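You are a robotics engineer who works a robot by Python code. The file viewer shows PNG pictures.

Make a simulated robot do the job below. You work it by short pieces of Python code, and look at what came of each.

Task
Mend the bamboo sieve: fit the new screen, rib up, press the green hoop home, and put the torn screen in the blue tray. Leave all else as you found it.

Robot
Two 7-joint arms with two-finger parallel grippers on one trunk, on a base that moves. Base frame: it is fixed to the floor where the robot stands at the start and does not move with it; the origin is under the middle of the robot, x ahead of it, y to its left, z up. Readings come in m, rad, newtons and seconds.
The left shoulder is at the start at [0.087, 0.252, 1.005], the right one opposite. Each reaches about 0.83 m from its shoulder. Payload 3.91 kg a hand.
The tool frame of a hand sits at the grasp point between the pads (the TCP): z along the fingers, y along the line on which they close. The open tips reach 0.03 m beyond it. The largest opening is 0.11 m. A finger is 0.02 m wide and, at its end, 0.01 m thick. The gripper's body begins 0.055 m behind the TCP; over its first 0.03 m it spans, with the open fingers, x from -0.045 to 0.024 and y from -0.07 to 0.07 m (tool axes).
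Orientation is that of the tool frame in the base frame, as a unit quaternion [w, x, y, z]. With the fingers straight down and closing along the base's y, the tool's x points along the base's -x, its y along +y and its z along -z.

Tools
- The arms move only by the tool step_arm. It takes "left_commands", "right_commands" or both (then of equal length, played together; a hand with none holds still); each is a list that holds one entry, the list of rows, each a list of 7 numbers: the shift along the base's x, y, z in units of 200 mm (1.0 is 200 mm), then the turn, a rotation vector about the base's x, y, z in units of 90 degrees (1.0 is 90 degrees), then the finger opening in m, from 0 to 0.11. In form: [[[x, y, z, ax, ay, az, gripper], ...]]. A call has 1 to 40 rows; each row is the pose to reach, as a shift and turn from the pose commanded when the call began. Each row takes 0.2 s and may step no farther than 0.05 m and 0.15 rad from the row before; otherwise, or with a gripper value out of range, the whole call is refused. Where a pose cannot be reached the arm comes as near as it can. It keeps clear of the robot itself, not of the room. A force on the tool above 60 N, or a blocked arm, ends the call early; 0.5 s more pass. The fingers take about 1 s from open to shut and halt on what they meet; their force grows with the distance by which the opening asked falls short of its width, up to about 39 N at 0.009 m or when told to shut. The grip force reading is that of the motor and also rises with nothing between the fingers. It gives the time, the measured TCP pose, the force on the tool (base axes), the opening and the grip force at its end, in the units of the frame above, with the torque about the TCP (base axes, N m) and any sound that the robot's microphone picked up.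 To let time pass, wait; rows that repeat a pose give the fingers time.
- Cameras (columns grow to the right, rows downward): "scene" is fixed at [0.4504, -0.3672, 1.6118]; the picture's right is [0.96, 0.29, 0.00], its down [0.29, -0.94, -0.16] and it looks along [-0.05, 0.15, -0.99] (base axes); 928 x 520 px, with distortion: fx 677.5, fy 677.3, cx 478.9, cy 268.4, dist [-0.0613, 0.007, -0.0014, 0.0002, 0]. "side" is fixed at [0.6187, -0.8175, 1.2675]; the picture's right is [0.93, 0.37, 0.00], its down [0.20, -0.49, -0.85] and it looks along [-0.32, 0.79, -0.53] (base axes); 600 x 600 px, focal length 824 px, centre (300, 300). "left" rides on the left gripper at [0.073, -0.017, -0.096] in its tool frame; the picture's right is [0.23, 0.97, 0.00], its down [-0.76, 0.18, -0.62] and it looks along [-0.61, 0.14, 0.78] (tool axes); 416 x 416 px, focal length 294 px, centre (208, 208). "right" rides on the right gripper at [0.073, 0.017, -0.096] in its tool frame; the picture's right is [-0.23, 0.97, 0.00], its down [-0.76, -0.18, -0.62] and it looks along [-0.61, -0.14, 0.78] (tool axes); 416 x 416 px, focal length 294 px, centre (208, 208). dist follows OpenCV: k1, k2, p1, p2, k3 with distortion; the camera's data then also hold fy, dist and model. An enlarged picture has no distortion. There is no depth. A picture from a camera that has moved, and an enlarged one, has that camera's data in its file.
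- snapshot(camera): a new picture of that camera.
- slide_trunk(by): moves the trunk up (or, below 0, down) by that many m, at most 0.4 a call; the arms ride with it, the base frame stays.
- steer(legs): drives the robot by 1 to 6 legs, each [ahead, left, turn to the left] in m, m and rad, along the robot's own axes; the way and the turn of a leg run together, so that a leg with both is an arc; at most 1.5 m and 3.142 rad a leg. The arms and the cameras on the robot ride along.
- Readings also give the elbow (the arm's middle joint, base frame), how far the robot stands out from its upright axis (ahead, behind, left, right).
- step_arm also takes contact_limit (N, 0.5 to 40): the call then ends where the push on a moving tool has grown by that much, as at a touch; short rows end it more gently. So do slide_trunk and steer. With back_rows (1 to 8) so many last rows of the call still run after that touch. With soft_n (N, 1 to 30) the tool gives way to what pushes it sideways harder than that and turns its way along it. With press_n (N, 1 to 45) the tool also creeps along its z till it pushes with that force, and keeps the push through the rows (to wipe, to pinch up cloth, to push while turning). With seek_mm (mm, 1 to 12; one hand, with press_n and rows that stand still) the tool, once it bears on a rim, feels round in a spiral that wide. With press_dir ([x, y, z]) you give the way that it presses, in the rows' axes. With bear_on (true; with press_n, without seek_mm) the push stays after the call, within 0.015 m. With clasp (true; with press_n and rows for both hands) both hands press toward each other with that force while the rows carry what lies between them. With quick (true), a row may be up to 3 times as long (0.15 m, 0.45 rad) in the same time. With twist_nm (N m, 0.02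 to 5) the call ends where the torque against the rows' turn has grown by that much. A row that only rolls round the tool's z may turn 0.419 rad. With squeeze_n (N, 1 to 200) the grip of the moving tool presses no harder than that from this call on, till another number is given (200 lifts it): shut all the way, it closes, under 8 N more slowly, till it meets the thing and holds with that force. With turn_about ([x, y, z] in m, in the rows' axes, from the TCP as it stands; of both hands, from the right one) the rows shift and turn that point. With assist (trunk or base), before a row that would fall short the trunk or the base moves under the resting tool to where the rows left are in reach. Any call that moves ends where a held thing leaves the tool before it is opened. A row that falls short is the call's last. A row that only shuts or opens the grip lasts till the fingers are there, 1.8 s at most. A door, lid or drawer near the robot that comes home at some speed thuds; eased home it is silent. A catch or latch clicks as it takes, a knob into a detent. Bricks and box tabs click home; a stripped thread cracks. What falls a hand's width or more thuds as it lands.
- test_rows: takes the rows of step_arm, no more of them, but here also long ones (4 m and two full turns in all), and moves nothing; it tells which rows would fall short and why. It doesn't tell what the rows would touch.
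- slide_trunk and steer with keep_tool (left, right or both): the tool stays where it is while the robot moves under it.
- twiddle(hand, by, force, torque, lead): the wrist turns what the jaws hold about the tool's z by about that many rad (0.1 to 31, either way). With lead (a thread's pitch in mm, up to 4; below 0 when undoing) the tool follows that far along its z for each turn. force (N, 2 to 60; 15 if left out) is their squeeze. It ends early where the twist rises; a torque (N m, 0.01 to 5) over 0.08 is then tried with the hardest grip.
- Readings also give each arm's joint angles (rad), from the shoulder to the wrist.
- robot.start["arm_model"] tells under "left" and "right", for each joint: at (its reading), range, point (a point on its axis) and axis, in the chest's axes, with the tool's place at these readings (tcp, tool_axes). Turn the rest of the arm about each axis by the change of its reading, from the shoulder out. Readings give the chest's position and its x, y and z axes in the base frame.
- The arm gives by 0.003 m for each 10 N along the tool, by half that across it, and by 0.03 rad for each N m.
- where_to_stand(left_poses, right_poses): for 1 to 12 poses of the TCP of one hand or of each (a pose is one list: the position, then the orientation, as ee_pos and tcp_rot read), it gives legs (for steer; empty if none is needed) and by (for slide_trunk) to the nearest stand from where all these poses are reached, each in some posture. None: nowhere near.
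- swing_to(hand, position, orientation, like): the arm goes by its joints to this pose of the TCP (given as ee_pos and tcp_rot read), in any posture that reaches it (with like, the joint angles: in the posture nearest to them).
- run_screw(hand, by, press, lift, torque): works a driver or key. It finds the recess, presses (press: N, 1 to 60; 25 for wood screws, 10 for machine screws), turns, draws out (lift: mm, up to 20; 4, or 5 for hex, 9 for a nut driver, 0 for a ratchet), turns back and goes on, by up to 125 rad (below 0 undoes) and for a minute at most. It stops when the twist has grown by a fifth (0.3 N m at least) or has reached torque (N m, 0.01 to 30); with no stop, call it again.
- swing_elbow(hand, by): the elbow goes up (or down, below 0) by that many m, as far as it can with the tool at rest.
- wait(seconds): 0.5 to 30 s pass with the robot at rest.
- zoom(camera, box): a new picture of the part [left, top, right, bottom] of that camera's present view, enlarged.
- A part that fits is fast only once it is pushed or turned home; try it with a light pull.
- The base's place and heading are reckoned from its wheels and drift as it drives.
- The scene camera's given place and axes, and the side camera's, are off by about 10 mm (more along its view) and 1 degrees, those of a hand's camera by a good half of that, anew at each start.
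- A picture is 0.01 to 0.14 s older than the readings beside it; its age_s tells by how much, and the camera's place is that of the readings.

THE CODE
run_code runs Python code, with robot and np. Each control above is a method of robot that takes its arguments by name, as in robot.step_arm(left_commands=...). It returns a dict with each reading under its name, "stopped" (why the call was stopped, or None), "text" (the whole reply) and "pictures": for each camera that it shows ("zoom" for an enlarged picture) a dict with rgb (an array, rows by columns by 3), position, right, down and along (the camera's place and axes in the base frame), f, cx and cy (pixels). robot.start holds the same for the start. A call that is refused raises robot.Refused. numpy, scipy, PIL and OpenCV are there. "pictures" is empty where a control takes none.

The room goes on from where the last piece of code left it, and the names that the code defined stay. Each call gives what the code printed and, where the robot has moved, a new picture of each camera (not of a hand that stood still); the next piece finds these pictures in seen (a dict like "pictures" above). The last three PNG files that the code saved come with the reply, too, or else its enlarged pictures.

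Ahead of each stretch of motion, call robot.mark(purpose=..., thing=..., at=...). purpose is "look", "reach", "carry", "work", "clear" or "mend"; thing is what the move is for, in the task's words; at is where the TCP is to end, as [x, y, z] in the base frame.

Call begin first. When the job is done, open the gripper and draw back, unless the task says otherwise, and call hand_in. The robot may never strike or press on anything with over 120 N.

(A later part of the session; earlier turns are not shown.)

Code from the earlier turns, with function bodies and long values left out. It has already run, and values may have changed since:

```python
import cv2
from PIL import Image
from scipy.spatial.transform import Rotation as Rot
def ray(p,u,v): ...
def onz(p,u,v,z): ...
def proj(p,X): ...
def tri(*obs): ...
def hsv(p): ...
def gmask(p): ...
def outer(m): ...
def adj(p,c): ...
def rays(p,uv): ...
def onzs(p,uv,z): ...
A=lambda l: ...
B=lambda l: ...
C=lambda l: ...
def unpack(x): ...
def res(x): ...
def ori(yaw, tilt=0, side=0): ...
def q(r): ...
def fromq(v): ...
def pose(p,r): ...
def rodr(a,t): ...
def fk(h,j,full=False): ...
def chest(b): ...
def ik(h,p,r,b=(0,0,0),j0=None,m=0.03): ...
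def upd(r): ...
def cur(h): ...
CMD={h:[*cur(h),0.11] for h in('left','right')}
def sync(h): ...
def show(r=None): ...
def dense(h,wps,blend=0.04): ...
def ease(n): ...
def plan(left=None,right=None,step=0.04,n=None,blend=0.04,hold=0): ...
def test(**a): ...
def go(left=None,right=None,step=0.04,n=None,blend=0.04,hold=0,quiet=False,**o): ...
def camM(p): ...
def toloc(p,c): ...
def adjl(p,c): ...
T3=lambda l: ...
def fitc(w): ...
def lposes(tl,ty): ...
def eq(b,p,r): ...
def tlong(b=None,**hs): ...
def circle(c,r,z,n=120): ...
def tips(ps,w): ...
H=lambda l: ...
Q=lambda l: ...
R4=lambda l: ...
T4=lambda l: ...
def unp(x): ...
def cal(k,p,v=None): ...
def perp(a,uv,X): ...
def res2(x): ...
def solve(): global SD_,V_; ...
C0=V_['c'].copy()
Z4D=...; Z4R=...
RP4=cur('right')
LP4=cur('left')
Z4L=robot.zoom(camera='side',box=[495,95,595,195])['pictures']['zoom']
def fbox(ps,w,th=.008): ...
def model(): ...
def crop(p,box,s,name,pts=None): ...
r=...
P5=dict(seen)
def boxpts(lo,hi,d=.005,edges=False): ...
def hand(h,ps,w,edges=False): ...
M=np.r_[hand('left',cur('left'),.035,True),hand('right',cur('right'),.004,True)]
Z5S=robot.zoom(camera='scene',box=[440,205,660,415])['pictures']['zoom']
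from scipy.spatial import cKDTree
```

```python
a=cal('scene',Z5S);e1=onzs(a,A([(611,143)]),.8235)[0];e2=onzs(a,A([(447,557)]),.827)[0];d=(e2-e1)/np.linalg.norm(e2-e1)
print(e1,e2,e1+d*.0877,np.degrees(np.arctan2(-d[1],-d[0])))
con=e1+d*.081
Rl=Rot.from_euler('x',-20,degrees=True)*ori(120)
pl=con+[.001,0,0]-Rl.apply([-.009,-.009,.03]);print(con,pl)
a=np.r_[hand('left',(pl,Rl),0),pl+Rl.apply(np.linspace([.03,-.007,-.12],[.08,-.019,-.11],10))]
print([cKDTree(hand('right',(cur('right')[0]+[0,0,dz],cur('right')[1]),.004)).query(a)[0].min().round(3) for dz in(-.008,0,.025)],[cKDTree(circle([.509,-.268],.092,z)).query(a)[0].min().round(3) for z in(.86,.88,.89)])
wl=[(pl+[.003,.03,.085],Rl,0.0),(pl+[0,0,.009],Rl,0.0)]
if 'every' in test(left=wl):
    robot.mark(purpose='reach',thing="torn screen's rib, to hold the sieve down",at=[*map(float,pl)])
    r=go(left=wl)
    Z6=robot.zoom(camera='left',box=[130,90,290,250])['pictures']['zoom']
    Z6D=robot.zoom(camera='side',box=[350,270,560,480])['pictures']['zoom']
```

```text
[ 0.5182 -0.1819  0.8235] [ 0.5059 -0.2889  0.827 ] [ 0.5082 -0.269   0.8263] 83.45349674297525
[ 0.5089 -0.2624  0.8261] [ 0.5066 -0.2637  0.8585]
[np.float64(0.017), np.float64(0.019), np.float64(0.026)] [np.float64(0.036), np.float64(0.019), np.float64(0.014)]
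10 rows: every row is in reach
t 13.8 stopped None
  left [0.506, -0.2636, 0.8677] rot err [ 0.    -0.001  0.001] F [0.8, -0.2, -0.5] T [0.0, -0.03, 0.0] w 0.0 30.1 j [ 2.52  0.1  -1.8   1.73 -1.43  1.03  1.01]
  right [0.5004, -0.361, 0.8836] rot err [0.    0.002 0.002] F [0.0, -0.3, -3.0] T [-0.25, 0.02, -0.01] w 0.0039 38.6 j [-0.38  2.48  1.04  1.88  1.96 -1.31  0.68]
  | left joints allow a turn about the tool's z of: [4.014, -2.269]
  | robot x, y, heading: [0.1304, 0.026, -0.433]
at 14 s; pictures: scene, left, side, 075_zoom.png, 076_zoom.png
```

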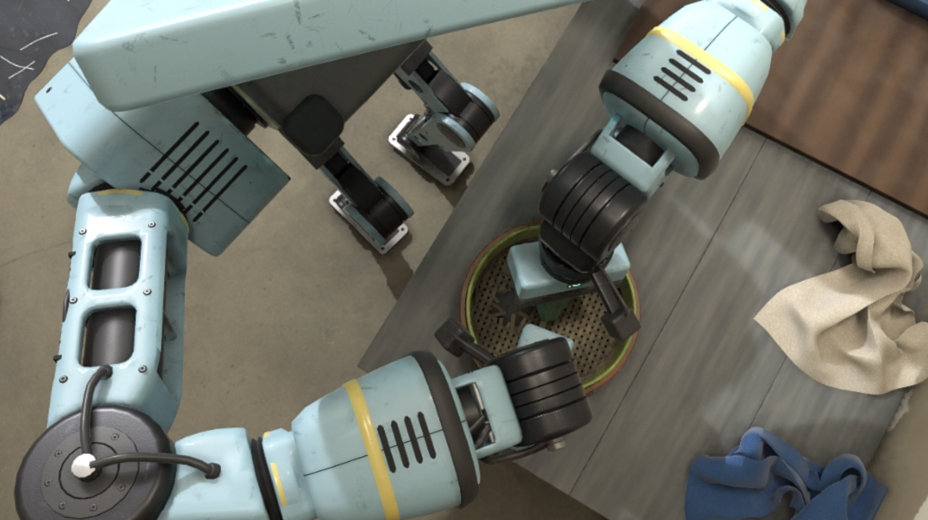

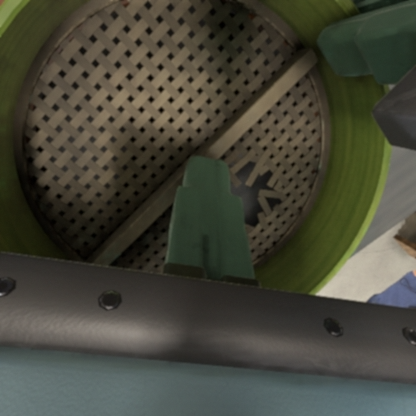

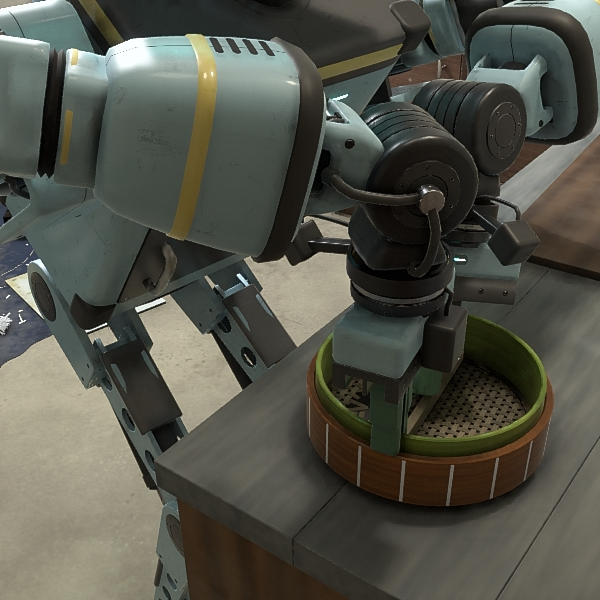

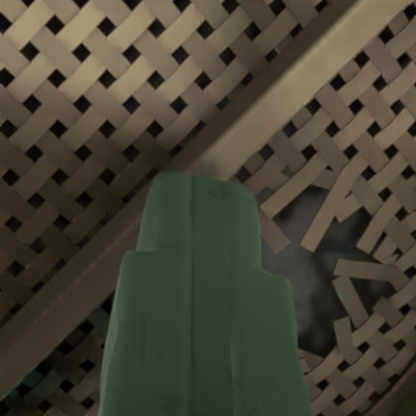

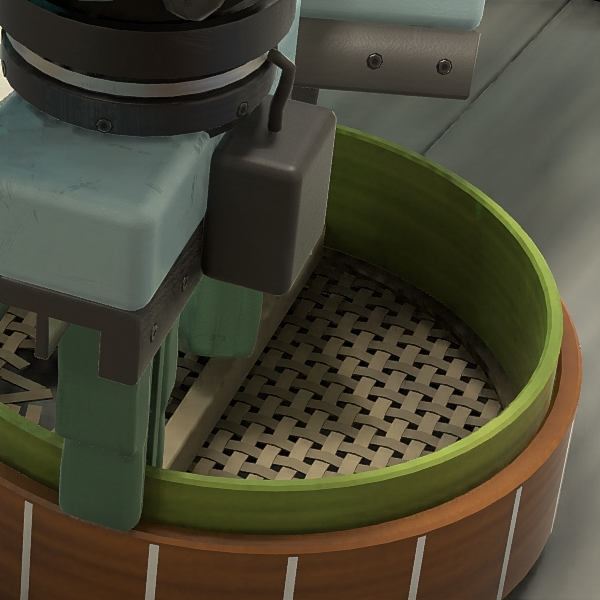

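```python
P6=dict(seen)
rb=onzs(cal('left',Z6),[(395,15),(225,165),(20,360)],.826);print(rb)
pL,rL=cur('left');cn=pL+rL.apply([-.009,-.009,.03]);off=cn[0]-np.interp(cn[1],rb[:,1],rb[:,0]);print(cn,off)
if abs(off)<.004:
    robot.mark(purpose='work',thing='bamboo sieve (hold it down by the rib)',at=[float(pl[0]),float(pl[1]),.855])
    r=go(left=[(pl+[0,0,-.002],Rl,0.0)],n=3,contact_limit=4)
    r=go(left=[(None,None,0.0)],n=1,hold=5,press_n=25,press_dir=[0,0,-1],bear_on=True)
    Z7D=robot.zoom(camera='side',box=[290,280,570,530])['pictures']['zoom']
```

```text
[[ 0.4949 -0.3308  0.826 ]
 [ 0.503  -0.2856  0.826 ]
 [ 0.5114 -0.2257  0.826 ]]
[ 0.5093 -0.2623  0.8353] 0.00302568965334582
t 15.1 stopped stopped in row 3 (left hand): the force on the tool changed by as much as was asked; the commanded pose now lies on the row's line, as far along as the tool got
  left [0.5059, -0.2647, 0.8596] rot err [ 0.    -0.001  0.001] F [0.1, -0.2, -0.2] T [0.01, 0.03, 0.01] w 0.0 30.2 j [ 2.51  0.1  -1.8   1.73 -1.45  1.02  1.01]
  right [0.4996, -0.3612, 0.8798] rot err [-0.008  0.006  0.   ] F [-0.4, -0.2, -2.4] T [-0.13, -0.02, -0.02] w 0.0039 38.6 j [-0.38  2.48  1.03  1.88  1.95 -1.31  0.69]
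  | left joints allow a turn about the tool's z of: [4.014, -2.269]
  | robot x, y, heading: [0.1304, 0.026, -0.433]
  | stopped in row 3 (left hand): the force on the tool changed by as much as was asked; the commanded pose now lies on the row's line, as far along as the tool got
t 16.6 stopped None
  left [0.5068, -0.2641, 0.8567] rot err [-0.012 -0.005  0.002] F [0.7, 3.0, 26.0] T [0.11, -0.16, 0.03] w 0.0 29.9 j [ 2.51  0.1  -1.81  1.74 -1.47  1.    1.02]
  right [0.4992, -0.3605, 0.8818] rot err [-0.008  0.004 -0.002] F [0.5, -2.4, -0.9] T [-0.19, -0.03, -0.06] w 0.0037 38.9 j [-0.38  2.48  1.03  1.88  1.96 -1.31  0.69]
  | left_mean force: [0.36, 2.22, 17.81]
  | right_mean force: [0.08, -1.72, -2.03]
  | left joints allow a turn about the tool's z of: [4.014, -2.269]
  | robot x, y, heading: [0.1304, 0.026, -0.433]
  | heard: pop
at 17 s; pictures: scene, left, side, 080_zoom.png
```

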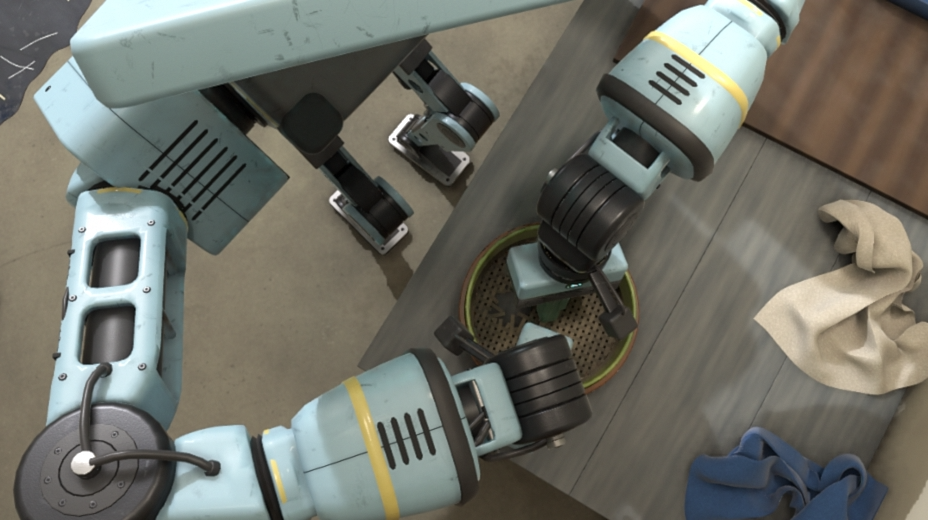

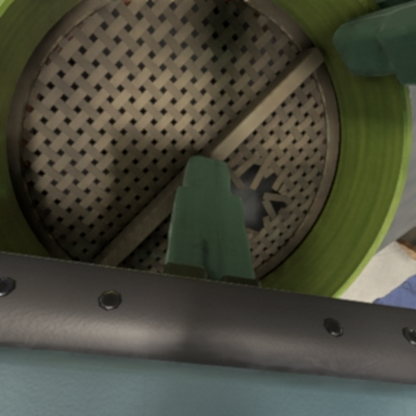

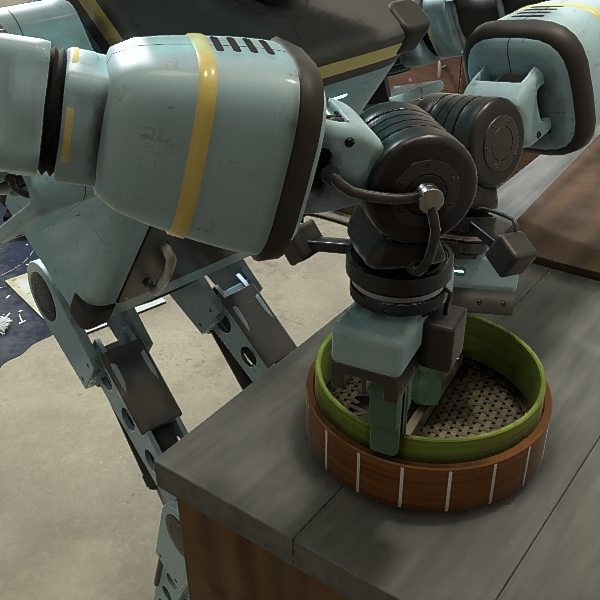

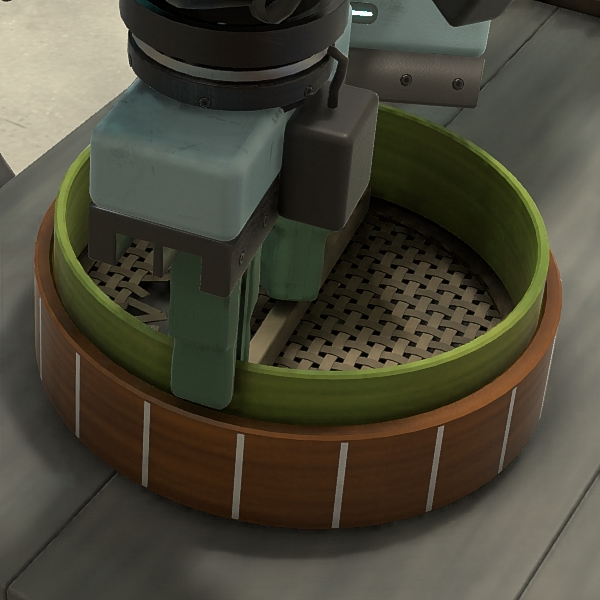

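```python
robot.mark(purpose='work',thing='green hoop',at=[.4992,-.3618,.9])
r=go(right=[([.4992,-.3622,.9],None,0.0)],n=4,hold=2,contact_limit=14)
Z8D=robot.zoom(camera='side',box=[290,260,570,530])['pictures']['zoom']
```

```text
t 18.7 stopped None
  left [0.5068, -0.2641, 0.8567] rot err [-0.012 -0.005  0.002] F [0.1, 4.0, 25.5] T [0.12, -0.08, 0.04] w 0.0 30.1 j [ 2.51  0.1  -1.81  1.74 -1.47  1.    1.02]
  right [0.4999, -0.3618, 0.8995] rot err [-0.006  0.002  0.   ] F [-0.8, -0.8, -0.7] T [-0.03, 0.04, -0.04] w 0.0037 39.1 j [-0.35  2.48  1.05  1.87  1.99 -1.34  0.67]
  | left_mean force: [0.03, 2.86, 25.45]
  | right_mean force: [0.22, -0.46, -0.38]
  | right joints allow a turn about the tool's z of: [2.269, -3.665]
  | robot x, y, heading: [0.1304, 0.026, -0.433]
at 19 s; pictures: scene, right, side, 083_zoom.png
```

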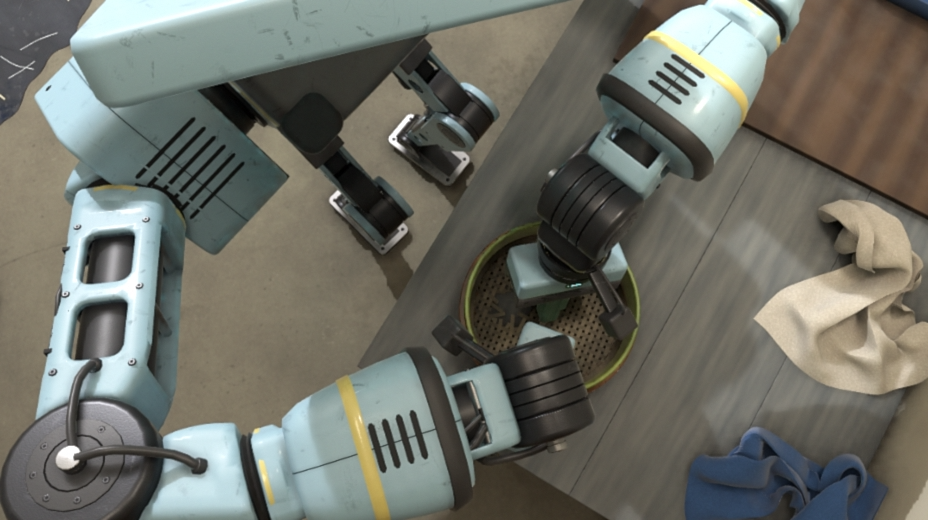

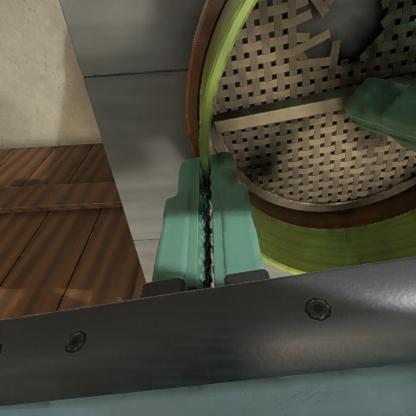

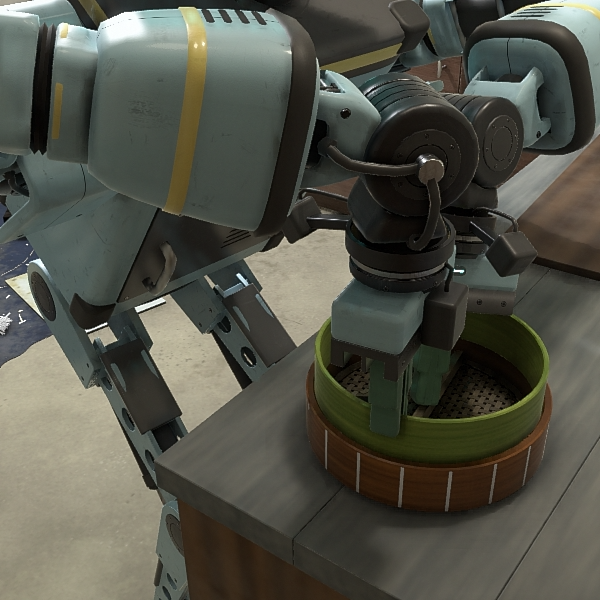

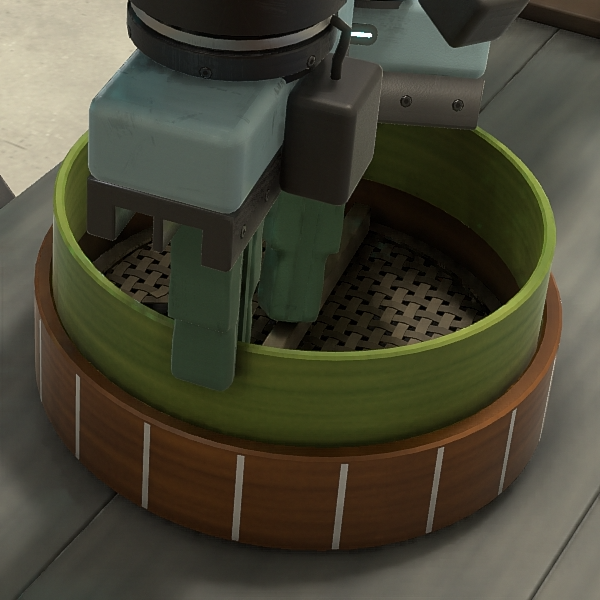

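```python
P8=dict(seen);RP8=cur('right')
from scipy.interpolate import PchipInterpolator
def kplan(**hs):
    # keyframes (row, pos, rot, grip)
    n=max(k[-1][0] for k in hs.values());kw={};end={}
    for h,ks in hs.items():
        p,r,g=CMD[h];T=[0];Y=[np.r_[np.zeros(6),g]]
        for t,a,b,c in list(ks)+([(n,None,None,None)] if ks[-1][0]<n else []):
            p=p if a is None else np.array(a,float);r=r if b is None else b;g=g if c is None else c
            T.append(t);Y.append(np.r_[(p-CMD[h][0])/.2,(r*CMD[h][1].inv()).as_rotvec()/(np.pi/2),g])
        rows=PchipInterpolator([-1]+T+[n+1],[Y[0]]+Y+[Y[-1]])(np.arange(1,n+1));rows[:,6]=rows[:,6].clip(0,.11)
        dd=np.diff(np.r_[[Y[0]],rows],axis=0);print(h,'max step',(np.linalg.norm(dd[:,:3],axis=1).max()*.2).round(3),(np.linalg.norm(dd[:,3:6],axis=1).max()*np.pi/2).round(3))
        kw[h+'_commands']=[rows.tolist()];end[h]=[p,r,g]
    return kw,end
def kgo(left=None,right=None,**o):
    kw,end=kplan(**{h:k for h,k in(('left',left),('right',right)) if k})
    t=robot.test_rows(**kw)['text']
    if 'every row' not in t: print('NOT MOVED',t);return None
    r=upd(robot.step_arm(**kw,**o))
    for h in end:
        CMD[h]=end[h]
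        if r['stopped']:sync(h)
    show(r);return r
robot.mark(purpose='carry',thing='green hoop',at=[.382,-.556,.925])
r=kgo(left=[(4,[.508,-.247,.96],None,0.0),(7,[.508,-.25,.962],Rot.from_euler('x',-16,degrees=True)*ori(113),.012),(14,[.507,-.269,.895],ori(83.5),.028)],
      right=[(1,None,None,None),(4,[.4992,-.3622,.922],None,0.0),(12,[.382,-.556,.925],None,0.0)])
```

```text
left max step 0.036 0.112
right max step 0.042 0.0
t 22.3 stopped None
  left [0.5071, -0.2684, 0.8808] rot err [ 0.     0.003 -0.001] F [-0.6, -0.1, -0.1] T [-0.02, 0.0, -0.02] w 0.027 0.2 j [ 2.49 -0.08 -1.72  1.4  -1.24  1.45  0.2 ]
  right [0.3838, -0.555, 0.9232] rot err [-0.006  0.002  0.002] F [0.1, -0.8, -0.6] T [-0.06, -0.01, -0.01] w 0.0037 39.0 j [-0.16  1.96  0.92  1.83  1.85 -1.6   0.19]
  | left joints allow a turn about the tool's z of: [3.142, -2.967]
  | right joints allow a turn about the tool's z of: [2.793, -3.142]
  | robot x, y, heading: [0.1304, 0.026, -0.433]
at 22 s; pictures: scene, right, left, side
```

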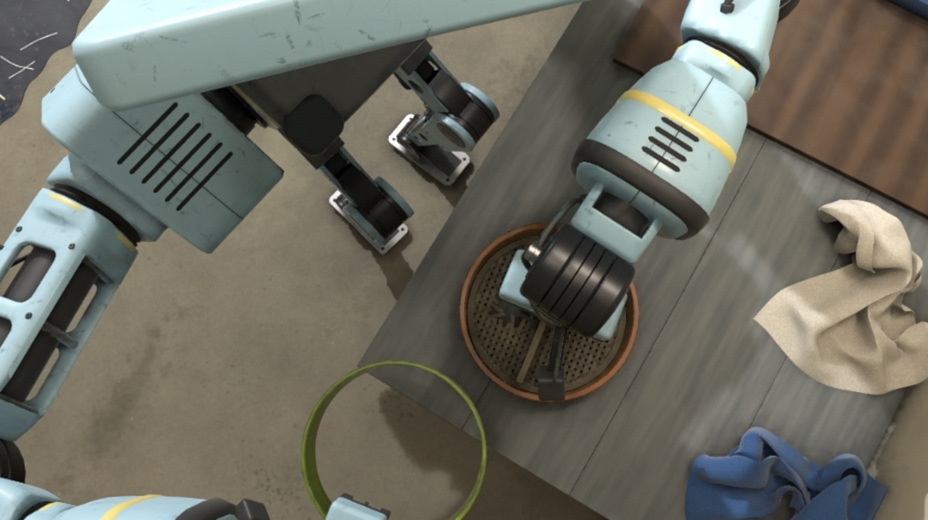

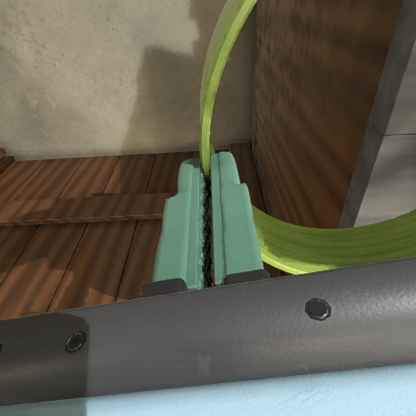

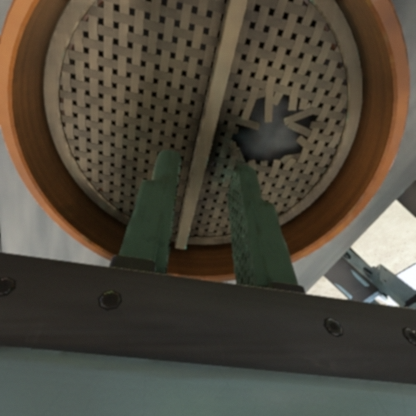

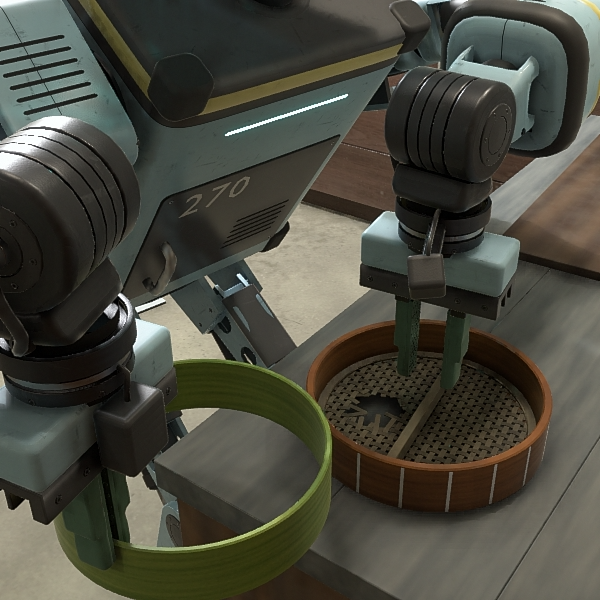

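```python
sync('left');CMD['left'][1]=ori(83.5)
P9=dict(seen);LP9=cur('left');RP9=cur('right')
Z9=robot.zoom(camera='left',box=[70,0,350,280])['pictures']['zoom']
Z9D=robot.zoom(camera='side',box=[290,280,570,530])['pictures']['zoom']
Z9H=robot.zoom(camera='scene',box=[280,350,510,520])['pictures']['zoom']
Z9G=robot.zoom(camera='side',box=[50,300,350,600])['pictures']['zoom']
Z9S=robot.zoom(camera='scene',box=[440,205,660,415])['pictures']['zoom']
crop(P9['left'],(0,0,416,290),3,'a.png');crop(Z9,(0,0,416,416),2,'b.png');crop(Z9D,(0,70,600,550),2,'c.png',proj(cal('side',Z9D),fbox(LP9,.027,.01)))
```

```text
at 22 s; pictures: a.png, b.png, c.png
```

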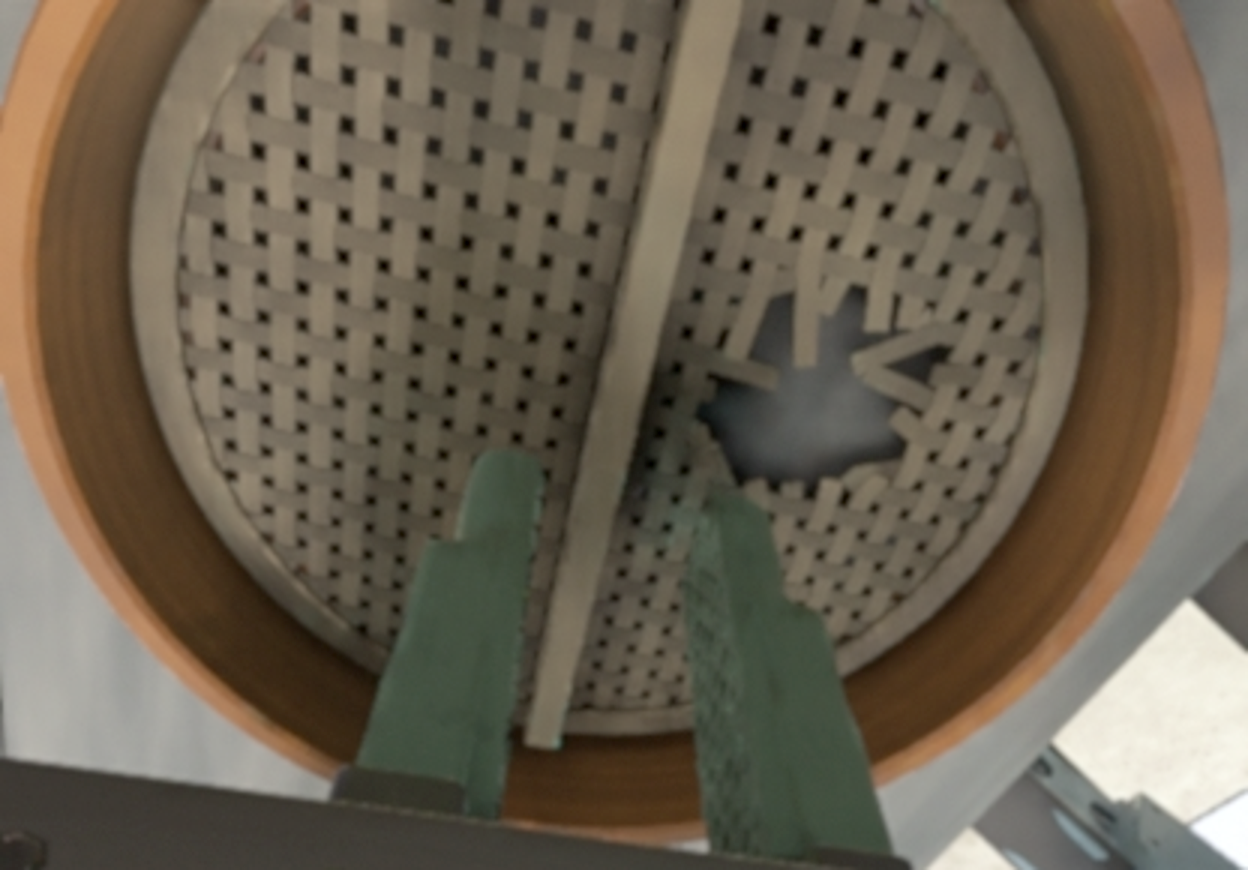

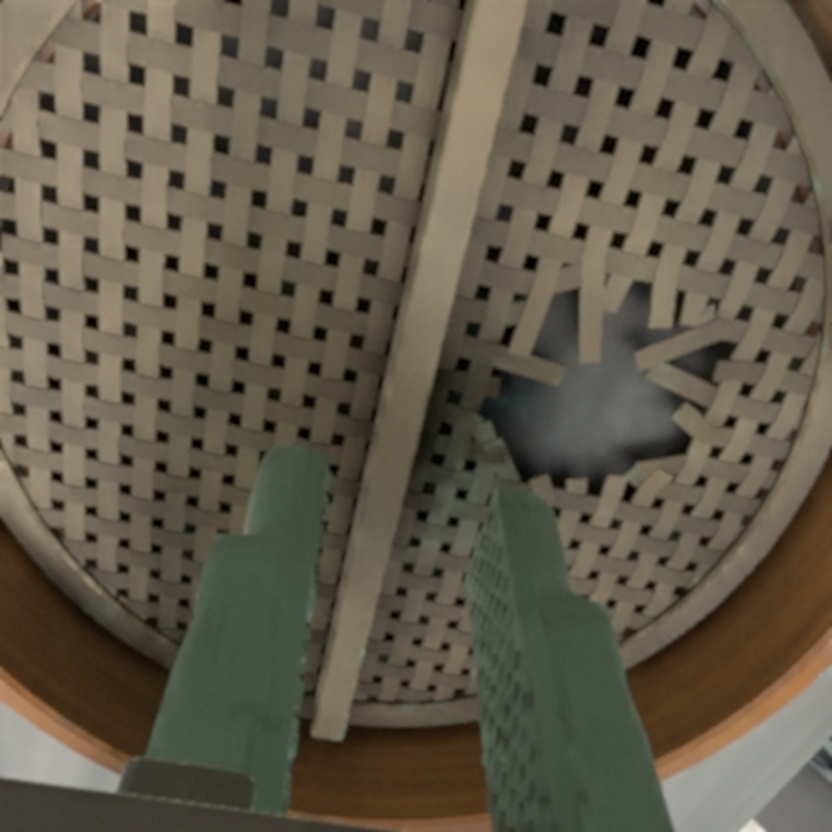

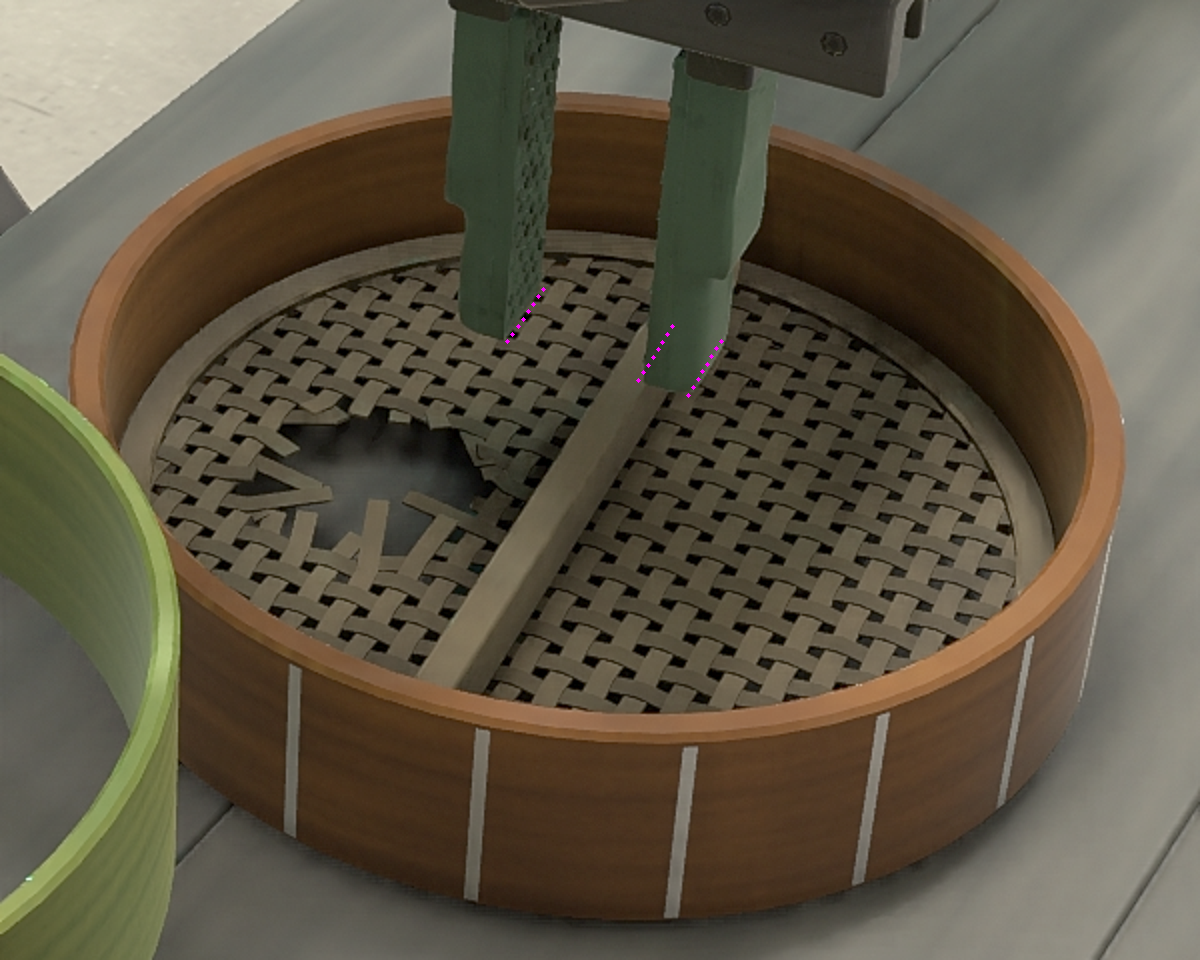

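```python
l9=cal('left',P9['left']);z9=cal('left',Z9);d9=cal('side',Z9D)
print('straw',tri((z9,*H((590,361))),(d9,*B((378,500)))),tri((z9,*H((638,362))),(d9,*B((331,493)))))
for z in(.8415,):
    print('frame L',fitc(onzs(l9,C([(5,100),(5,390),(60,525),(170,670),(310,768),(600,843),(900,775),(1100,595),(1200,420),(1228,260),(1215,120),(1175,15)]),z)))
    print('frame D',fitc(onzs(d9,B([(295,666),(483,729),(690,747),(883,714),(1031,637),(1124,430),(70,390)]),z)))
for z in(.811,.813):
    print('screen L',fitc(onzs(l9,C([(205,5),(150,125),(131,260),(150,400),(220,540),(370,668),(620,735),(860,667),(1010,530),(1075,380),(1088,260),(1065,115),(1010,8)]),z)))
for z in(.823,.825):
    rb=onzs(z9,H([(498,5),(412,340),(327,738)]),z);d=rb[2]-rb[0];d/=np.linalg.norm(d);print(rb,np.degrees(np.arctan2(d[1],d[0])),rb[2]-d*.088)
```

```text
straw (array([ 0.471 , -0.2854,  0.8117]), [0.0005, 0.0005]) (array([ 0.4612, -0.2859,  0.8109]), [0.0005, 0.0005])
frame L (array([ 0.5088, -0.2727,  0.1001]), np.float64(0.0018))
frame D (array([ 0.508 , -0.2705,  0.1023]), np.float64(0.0002))
screen L (array([ 0.5084, -0.2718,  0.0927]), np.float64(0.0008))
screen L (array([ 0.5084, -0.2727,  0.0916]), np.float64(0.0007))
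[[ 0.5    -0.3413  0.823 ]
 [ 0.5076 -0.2904  0.823 ]
 [ 0.5187 -0.1863  0.823 ]] 83.13710004093498 [ 0.5082 -0.2737  0.823 ]
[[ 0.5002 -0.3414  0.825 ]
 [ 0.5077 -0.2911  0.825 ]
 [ 0.5186 -0.1884  0.825 ]] 83.13710004093498 [ 0.5081 -0.2757  0.825 ]
at 22 s; pictures: none, as the robot has not moved
```

```python
gp=np.array([.5084,-.2715,.8445])
robot.mark(purpose='reach',thing='torn screen',at=gp.tolist())
r=kgo(left=[(4,gp,ori(83.2),.022)])
if abs(r['left_ft_force'][2])<3:
    r=go(left=[(None,None,0.0)],n=1,hold=1)
    LG=cur('left');PG=robot.snapshot(camera='left')['pictures']['left']
    if .004<r['left_width']<.01:
        robot.mark(purpose='carry',thing='torn screen',at=[.923,.335,.846])
        r=go(left=[(gp+[0,0,.055],None,0.0)],n=6)
        print(r['text'])
```

```text
left max step 0.013 0.002
t 23.7 stopped None
  left [0.5059, -0.2719, 0.8474] rot err [0.    0.003 0.004] F [-0.7, 0.0, -0.5] T [0.0, 0.0, -0.01] w 0.0211 0.1 j [ 2.44 -0.1  -1.76  1.4  -1.29  1.4   0.2 ]
  right [0.3837, -0.5551, 0.9231] rot err [-0.006  0.002  0.002] F [0.2, -1.5, -0.9] T [-0.07, 0.0, 0.01] w 0.0037 38.3 j [-0.16  1.95  0.92  1.83  1.85 -1.6   0.19]
  | left joints allow a turn about the tool's z of: [3.142, -2.793]
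  | robot x, y, heading: [0.1304, 0.026, -0.433]
t 24.7 stopped None
  left [0.506, -0.2719, 0.8473] rot err [0.    0.003 0.004] F [0.1, -0.3, 0.2] T [0.0, 0.02, -0.02] w 0.0068 39.0 j [ 2.44 -0.1  -1.76  1.4  -1.29  1.4   0.2 ]
  right [0.3837, -0.5551, 0.9231] rot err [-0.006  0.002  0.002] F [0.3, -0.2, -0.4] T [-0.06, 0.03, 0.02] w 0.0037 38.4 j [-0.16  1.95  0.92  1.83  1.85 -1.6   0.19]
  | left_mean force: [-0.03, -0.33, 0.12]
  | right_mean force: [-0.1, 0.0, -1.01]
  | left joints allow a turn about the tool's z of: [3.142, -2.793]
  | robot x, y, heading: [0.1304, 0.026, -0.433]
t 26.3 stopped None
  left [0.5067, -0.2727, 0.9023] rot err [0.    0.003 0.004] F [-0.6, -0.8, -0.2] T [0.01, 0.01, -0.02] w 0.0068 39.1 j [ 2.53 -0.1  -1.71  1.37 -1.2   1.48  0.18]
  right [0.3837, -0.5551, 0.9231] rot err [-0.006  0.002  0.002] F [-0.3, 0.0, -2.0] T [-0.07, -0.01, 0.01] w 0.0037 39.2 j [-0.16  1.95  0.92  1.83  1.85 -1.61  0.19]
  | left joints allow a turn about the tool's z of: [3.142, -2.967]
  | robot x, y, heading: [0.1304, 0.026, -0.433]
t: 26.3
left_ee_pos: [0.5067, -0.2727, 0.9023]
left_tcp_rot: [-0.001, -0.665, 0.746, 0.001]
left_ft_force: [-0.6, -0.8, -0.2]
left_wrist_torque: [0.01, 0.01, -0.02]
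left_width: 0.0068
left_finger_force: 39.1
left_joint angles: [2.532, -0.096, -1.709, 1.367, -1.199, 1.478, 0.175]
left_elbow: [0.5667, 0.0311, 1.1103]
right_ee_pos: [0.3837, -0.5551, 0.9231]
right_tcp_rot: [-0.001, 0.039, 0.999, -0.003]
right_ft_force: [-0.3, 0.0, -2.0]
right_wrist_torque: [-0.07, -0.01, 0.01]
right_width: 0.0037
right_finger_force: 39.2
right_joint angles: [-0.157, 1.953, 0.92, 1.826, 1.854, -1.607, 0.19]
right_elbow: [0.0761, -0.5578, 1.0952]
left joints allow a turn about the tool's z of: [3.142, -2.967]
trunk travel left (down, up): [-0.263, 0.251]
robot x, y, heading: [0.1304, 0.026, -0.433]
stands out: [0.534, 0.32, 0.312, 0.627]
chest position: [0.1905, -0.0046, 1.0144]
chest axes: [[0.7367, -0.345, -0.5816], [0.4241, 0.9056, 0.0], [0.5267, -0.2467, 0.8135]]
at 26 s; pictures: scene, left, side
```

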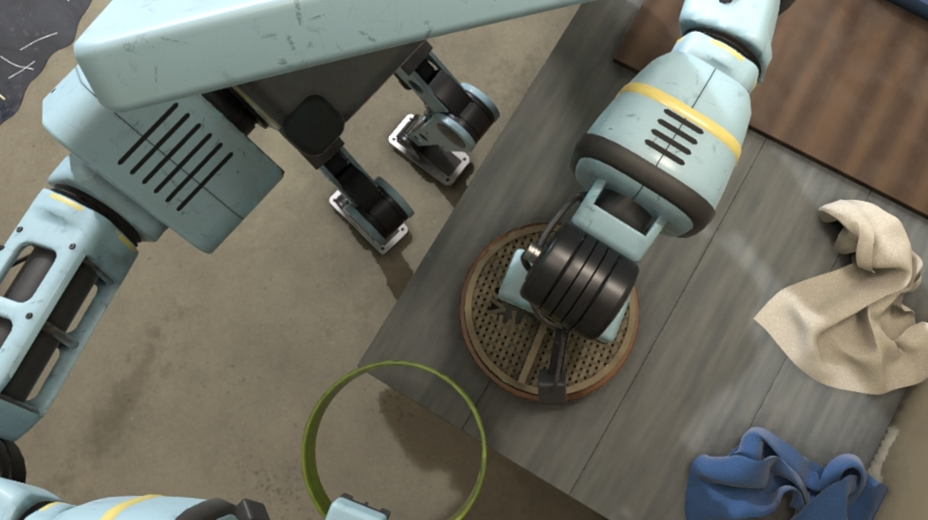

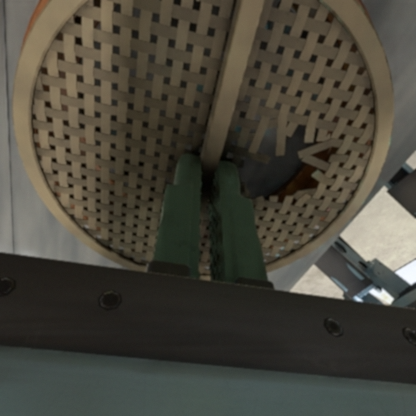

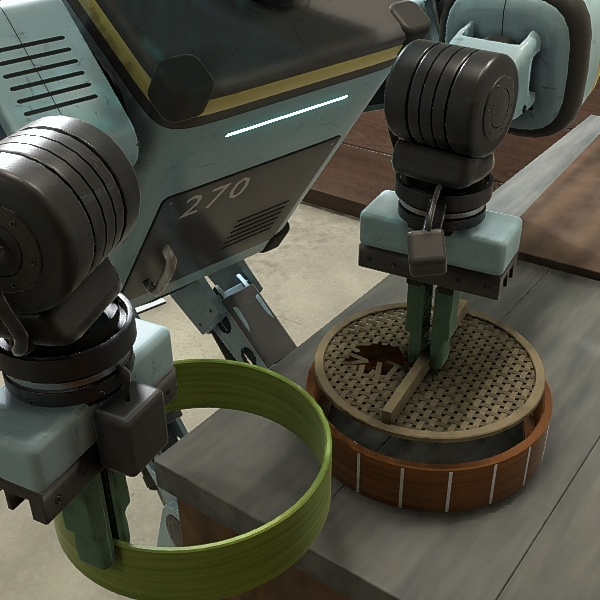

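```python
P10=dict(seen);LP10=cur('left')
Z10D=robot.zoom(camera='side',box=[290,280,570,530])['pictures']['zoom']
CMD['left'][0]=np.array([.5065,-.2722,.9023])
print('in hand',fitc(onzs(cal('left',P10['left']),[(52,1),(24,50),(13,115),(25,185),(70,240),(130,269),(280,268),(345,228),(385,165),(393,105),(380,45),(357,1)],.9023-.037)))
TC=np.array([.9235,.3345])
wl=[([.58,-.16,.945],ori(86),0.0),([.87,.255,.935],ori(96),0.0),([*TC,.892],ori(98),0.0)]
if 'every' in test(left=wl,step=.046,blend=.08):
    r=go(left=wl,step=.046,blend=.08)
    crop(r['pictures']['left'],(0,0,416,310),3,'a.png')
    Z11=robot.zoom(camera='scene',box=[830,0,928,55])['pictures']['zoom'];crop(Z11,(0,0,928,520),1,'b.png')
```

```text
in hand (array([ 0.5075, -0.2678,  0.0945]), np.float64(0.0028))
19 rows: every row is in reach
t 30.5 stopped None
  left [0.9235, 0.3361, 0.8912] rot err [0.004 0.002 0.   ] F [0.6, -0.3, -1.9] T [0.0, 0.01, 0.02] w 0.0067 38.6 j [ 2.43  0.92 -1.82  0.62 -1.44  1.66 -1.3 ]
  right [0.3838, -0.5552, 0.923] rot err [-0.006  0.002  0.002] F [-1.1, 0.1, -1.3] T [-0.07, 0.0, -0.01] w 0.0037 39.2 j [-0.16  1.96  0.92  1.83  1.85 -1.6   0.19]
  | left joints allow a turn about the tool's z of: [1.571, -4.189]
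  | robot x, y, heading: [0.1304, 0.026, -0.433]
Traceback (most recent call last):
  File "code31", line 10, in <module>
    crop(r['pictures']['left'],(0,0,416,310),3,'a.png')
         ~~~~~~~~~~~~~^^^^^^^^
KeyError: 'left'
at 31 s; pictures: scene, left, side, 099_zoom.png
```

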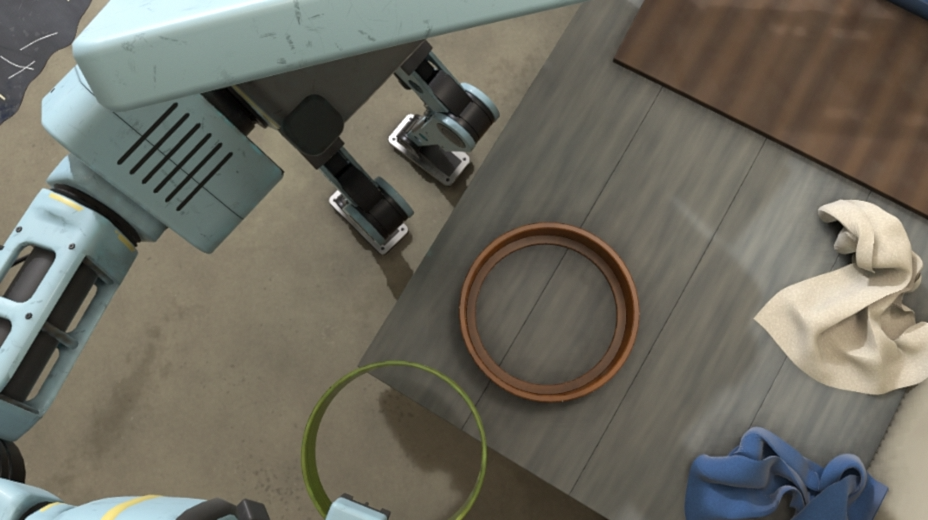

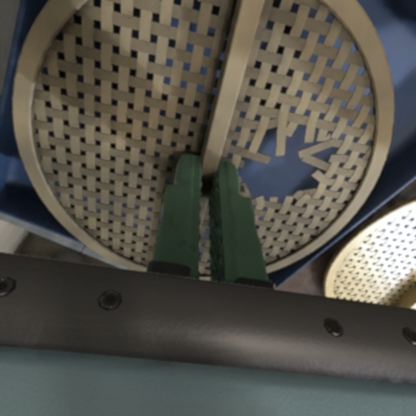

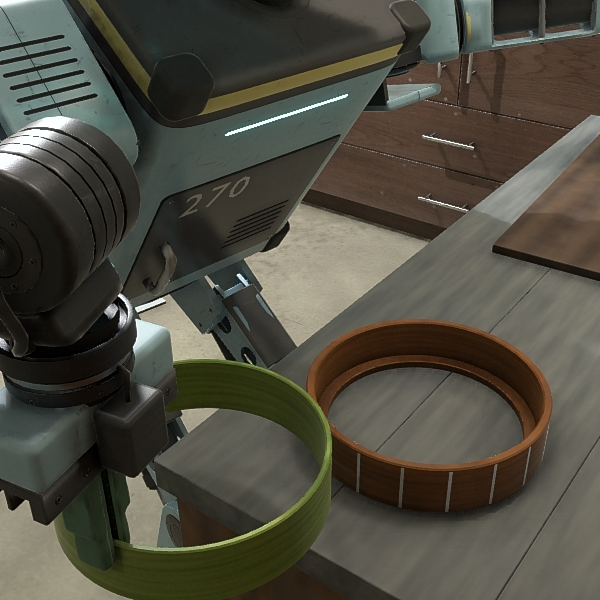

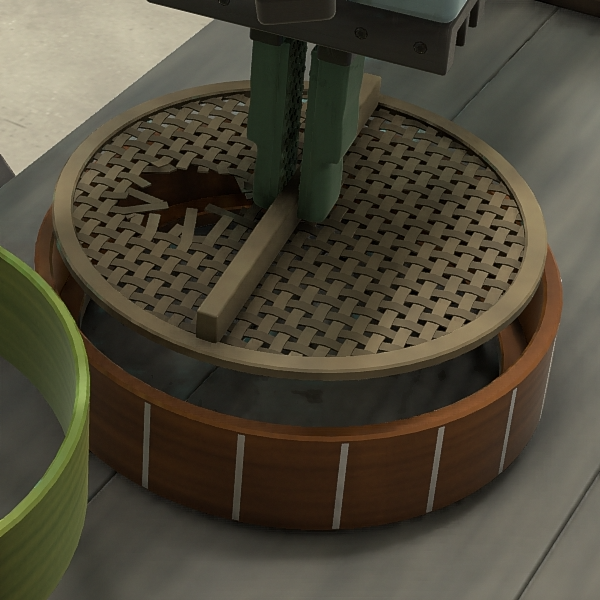

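```python
P11=dict(seen);LP11=cur('left')
def traypts(t,z=None,m=0):
    s=np.linspace(-1,1,40);o=np.ones(40);e=np.r_[np.c_[s,o],np.c_[s,-o],np.c_[o,s],np.c_[-o,s]]*(t[3:5]-m)
    return np.c_[e@rodr([0,0,1],t[2])[:2,:2].T+t[:2],np.full(160,t[5] if z is None else z)]
M=np.r_[traypts(V_['tray']),circle(V_['new'][:2],*V_['new'][2:])]
crop(P11['left'],(0,0,416,320),3,'a.png',proj(cal('left',P11['left']),M))
Z11=robot.zoom(camera='left',box=[0,100,170,270])['pictures']['zoom'];crop(Z11,(0,0,416,416),2,'b.png',proj(cal('left',Z11),M))
Z11b=robot.zoom(camera='left',box=[250,145,416,311])['pictures']['zoom'];crop(Z11b,(0,0,416,416),2,'c.png',proj(cal('left',Z11b),M))
Z11S=robot.zoom(camera='scene',box=[440,205,660,415])['pictures']['zoom']
Z11D=robot.zoom(camera='side',box=[290,280,570,530])['pictures']['zoom']
```

```text
at 31 s; pictures: a.png, b.png, c.png
```

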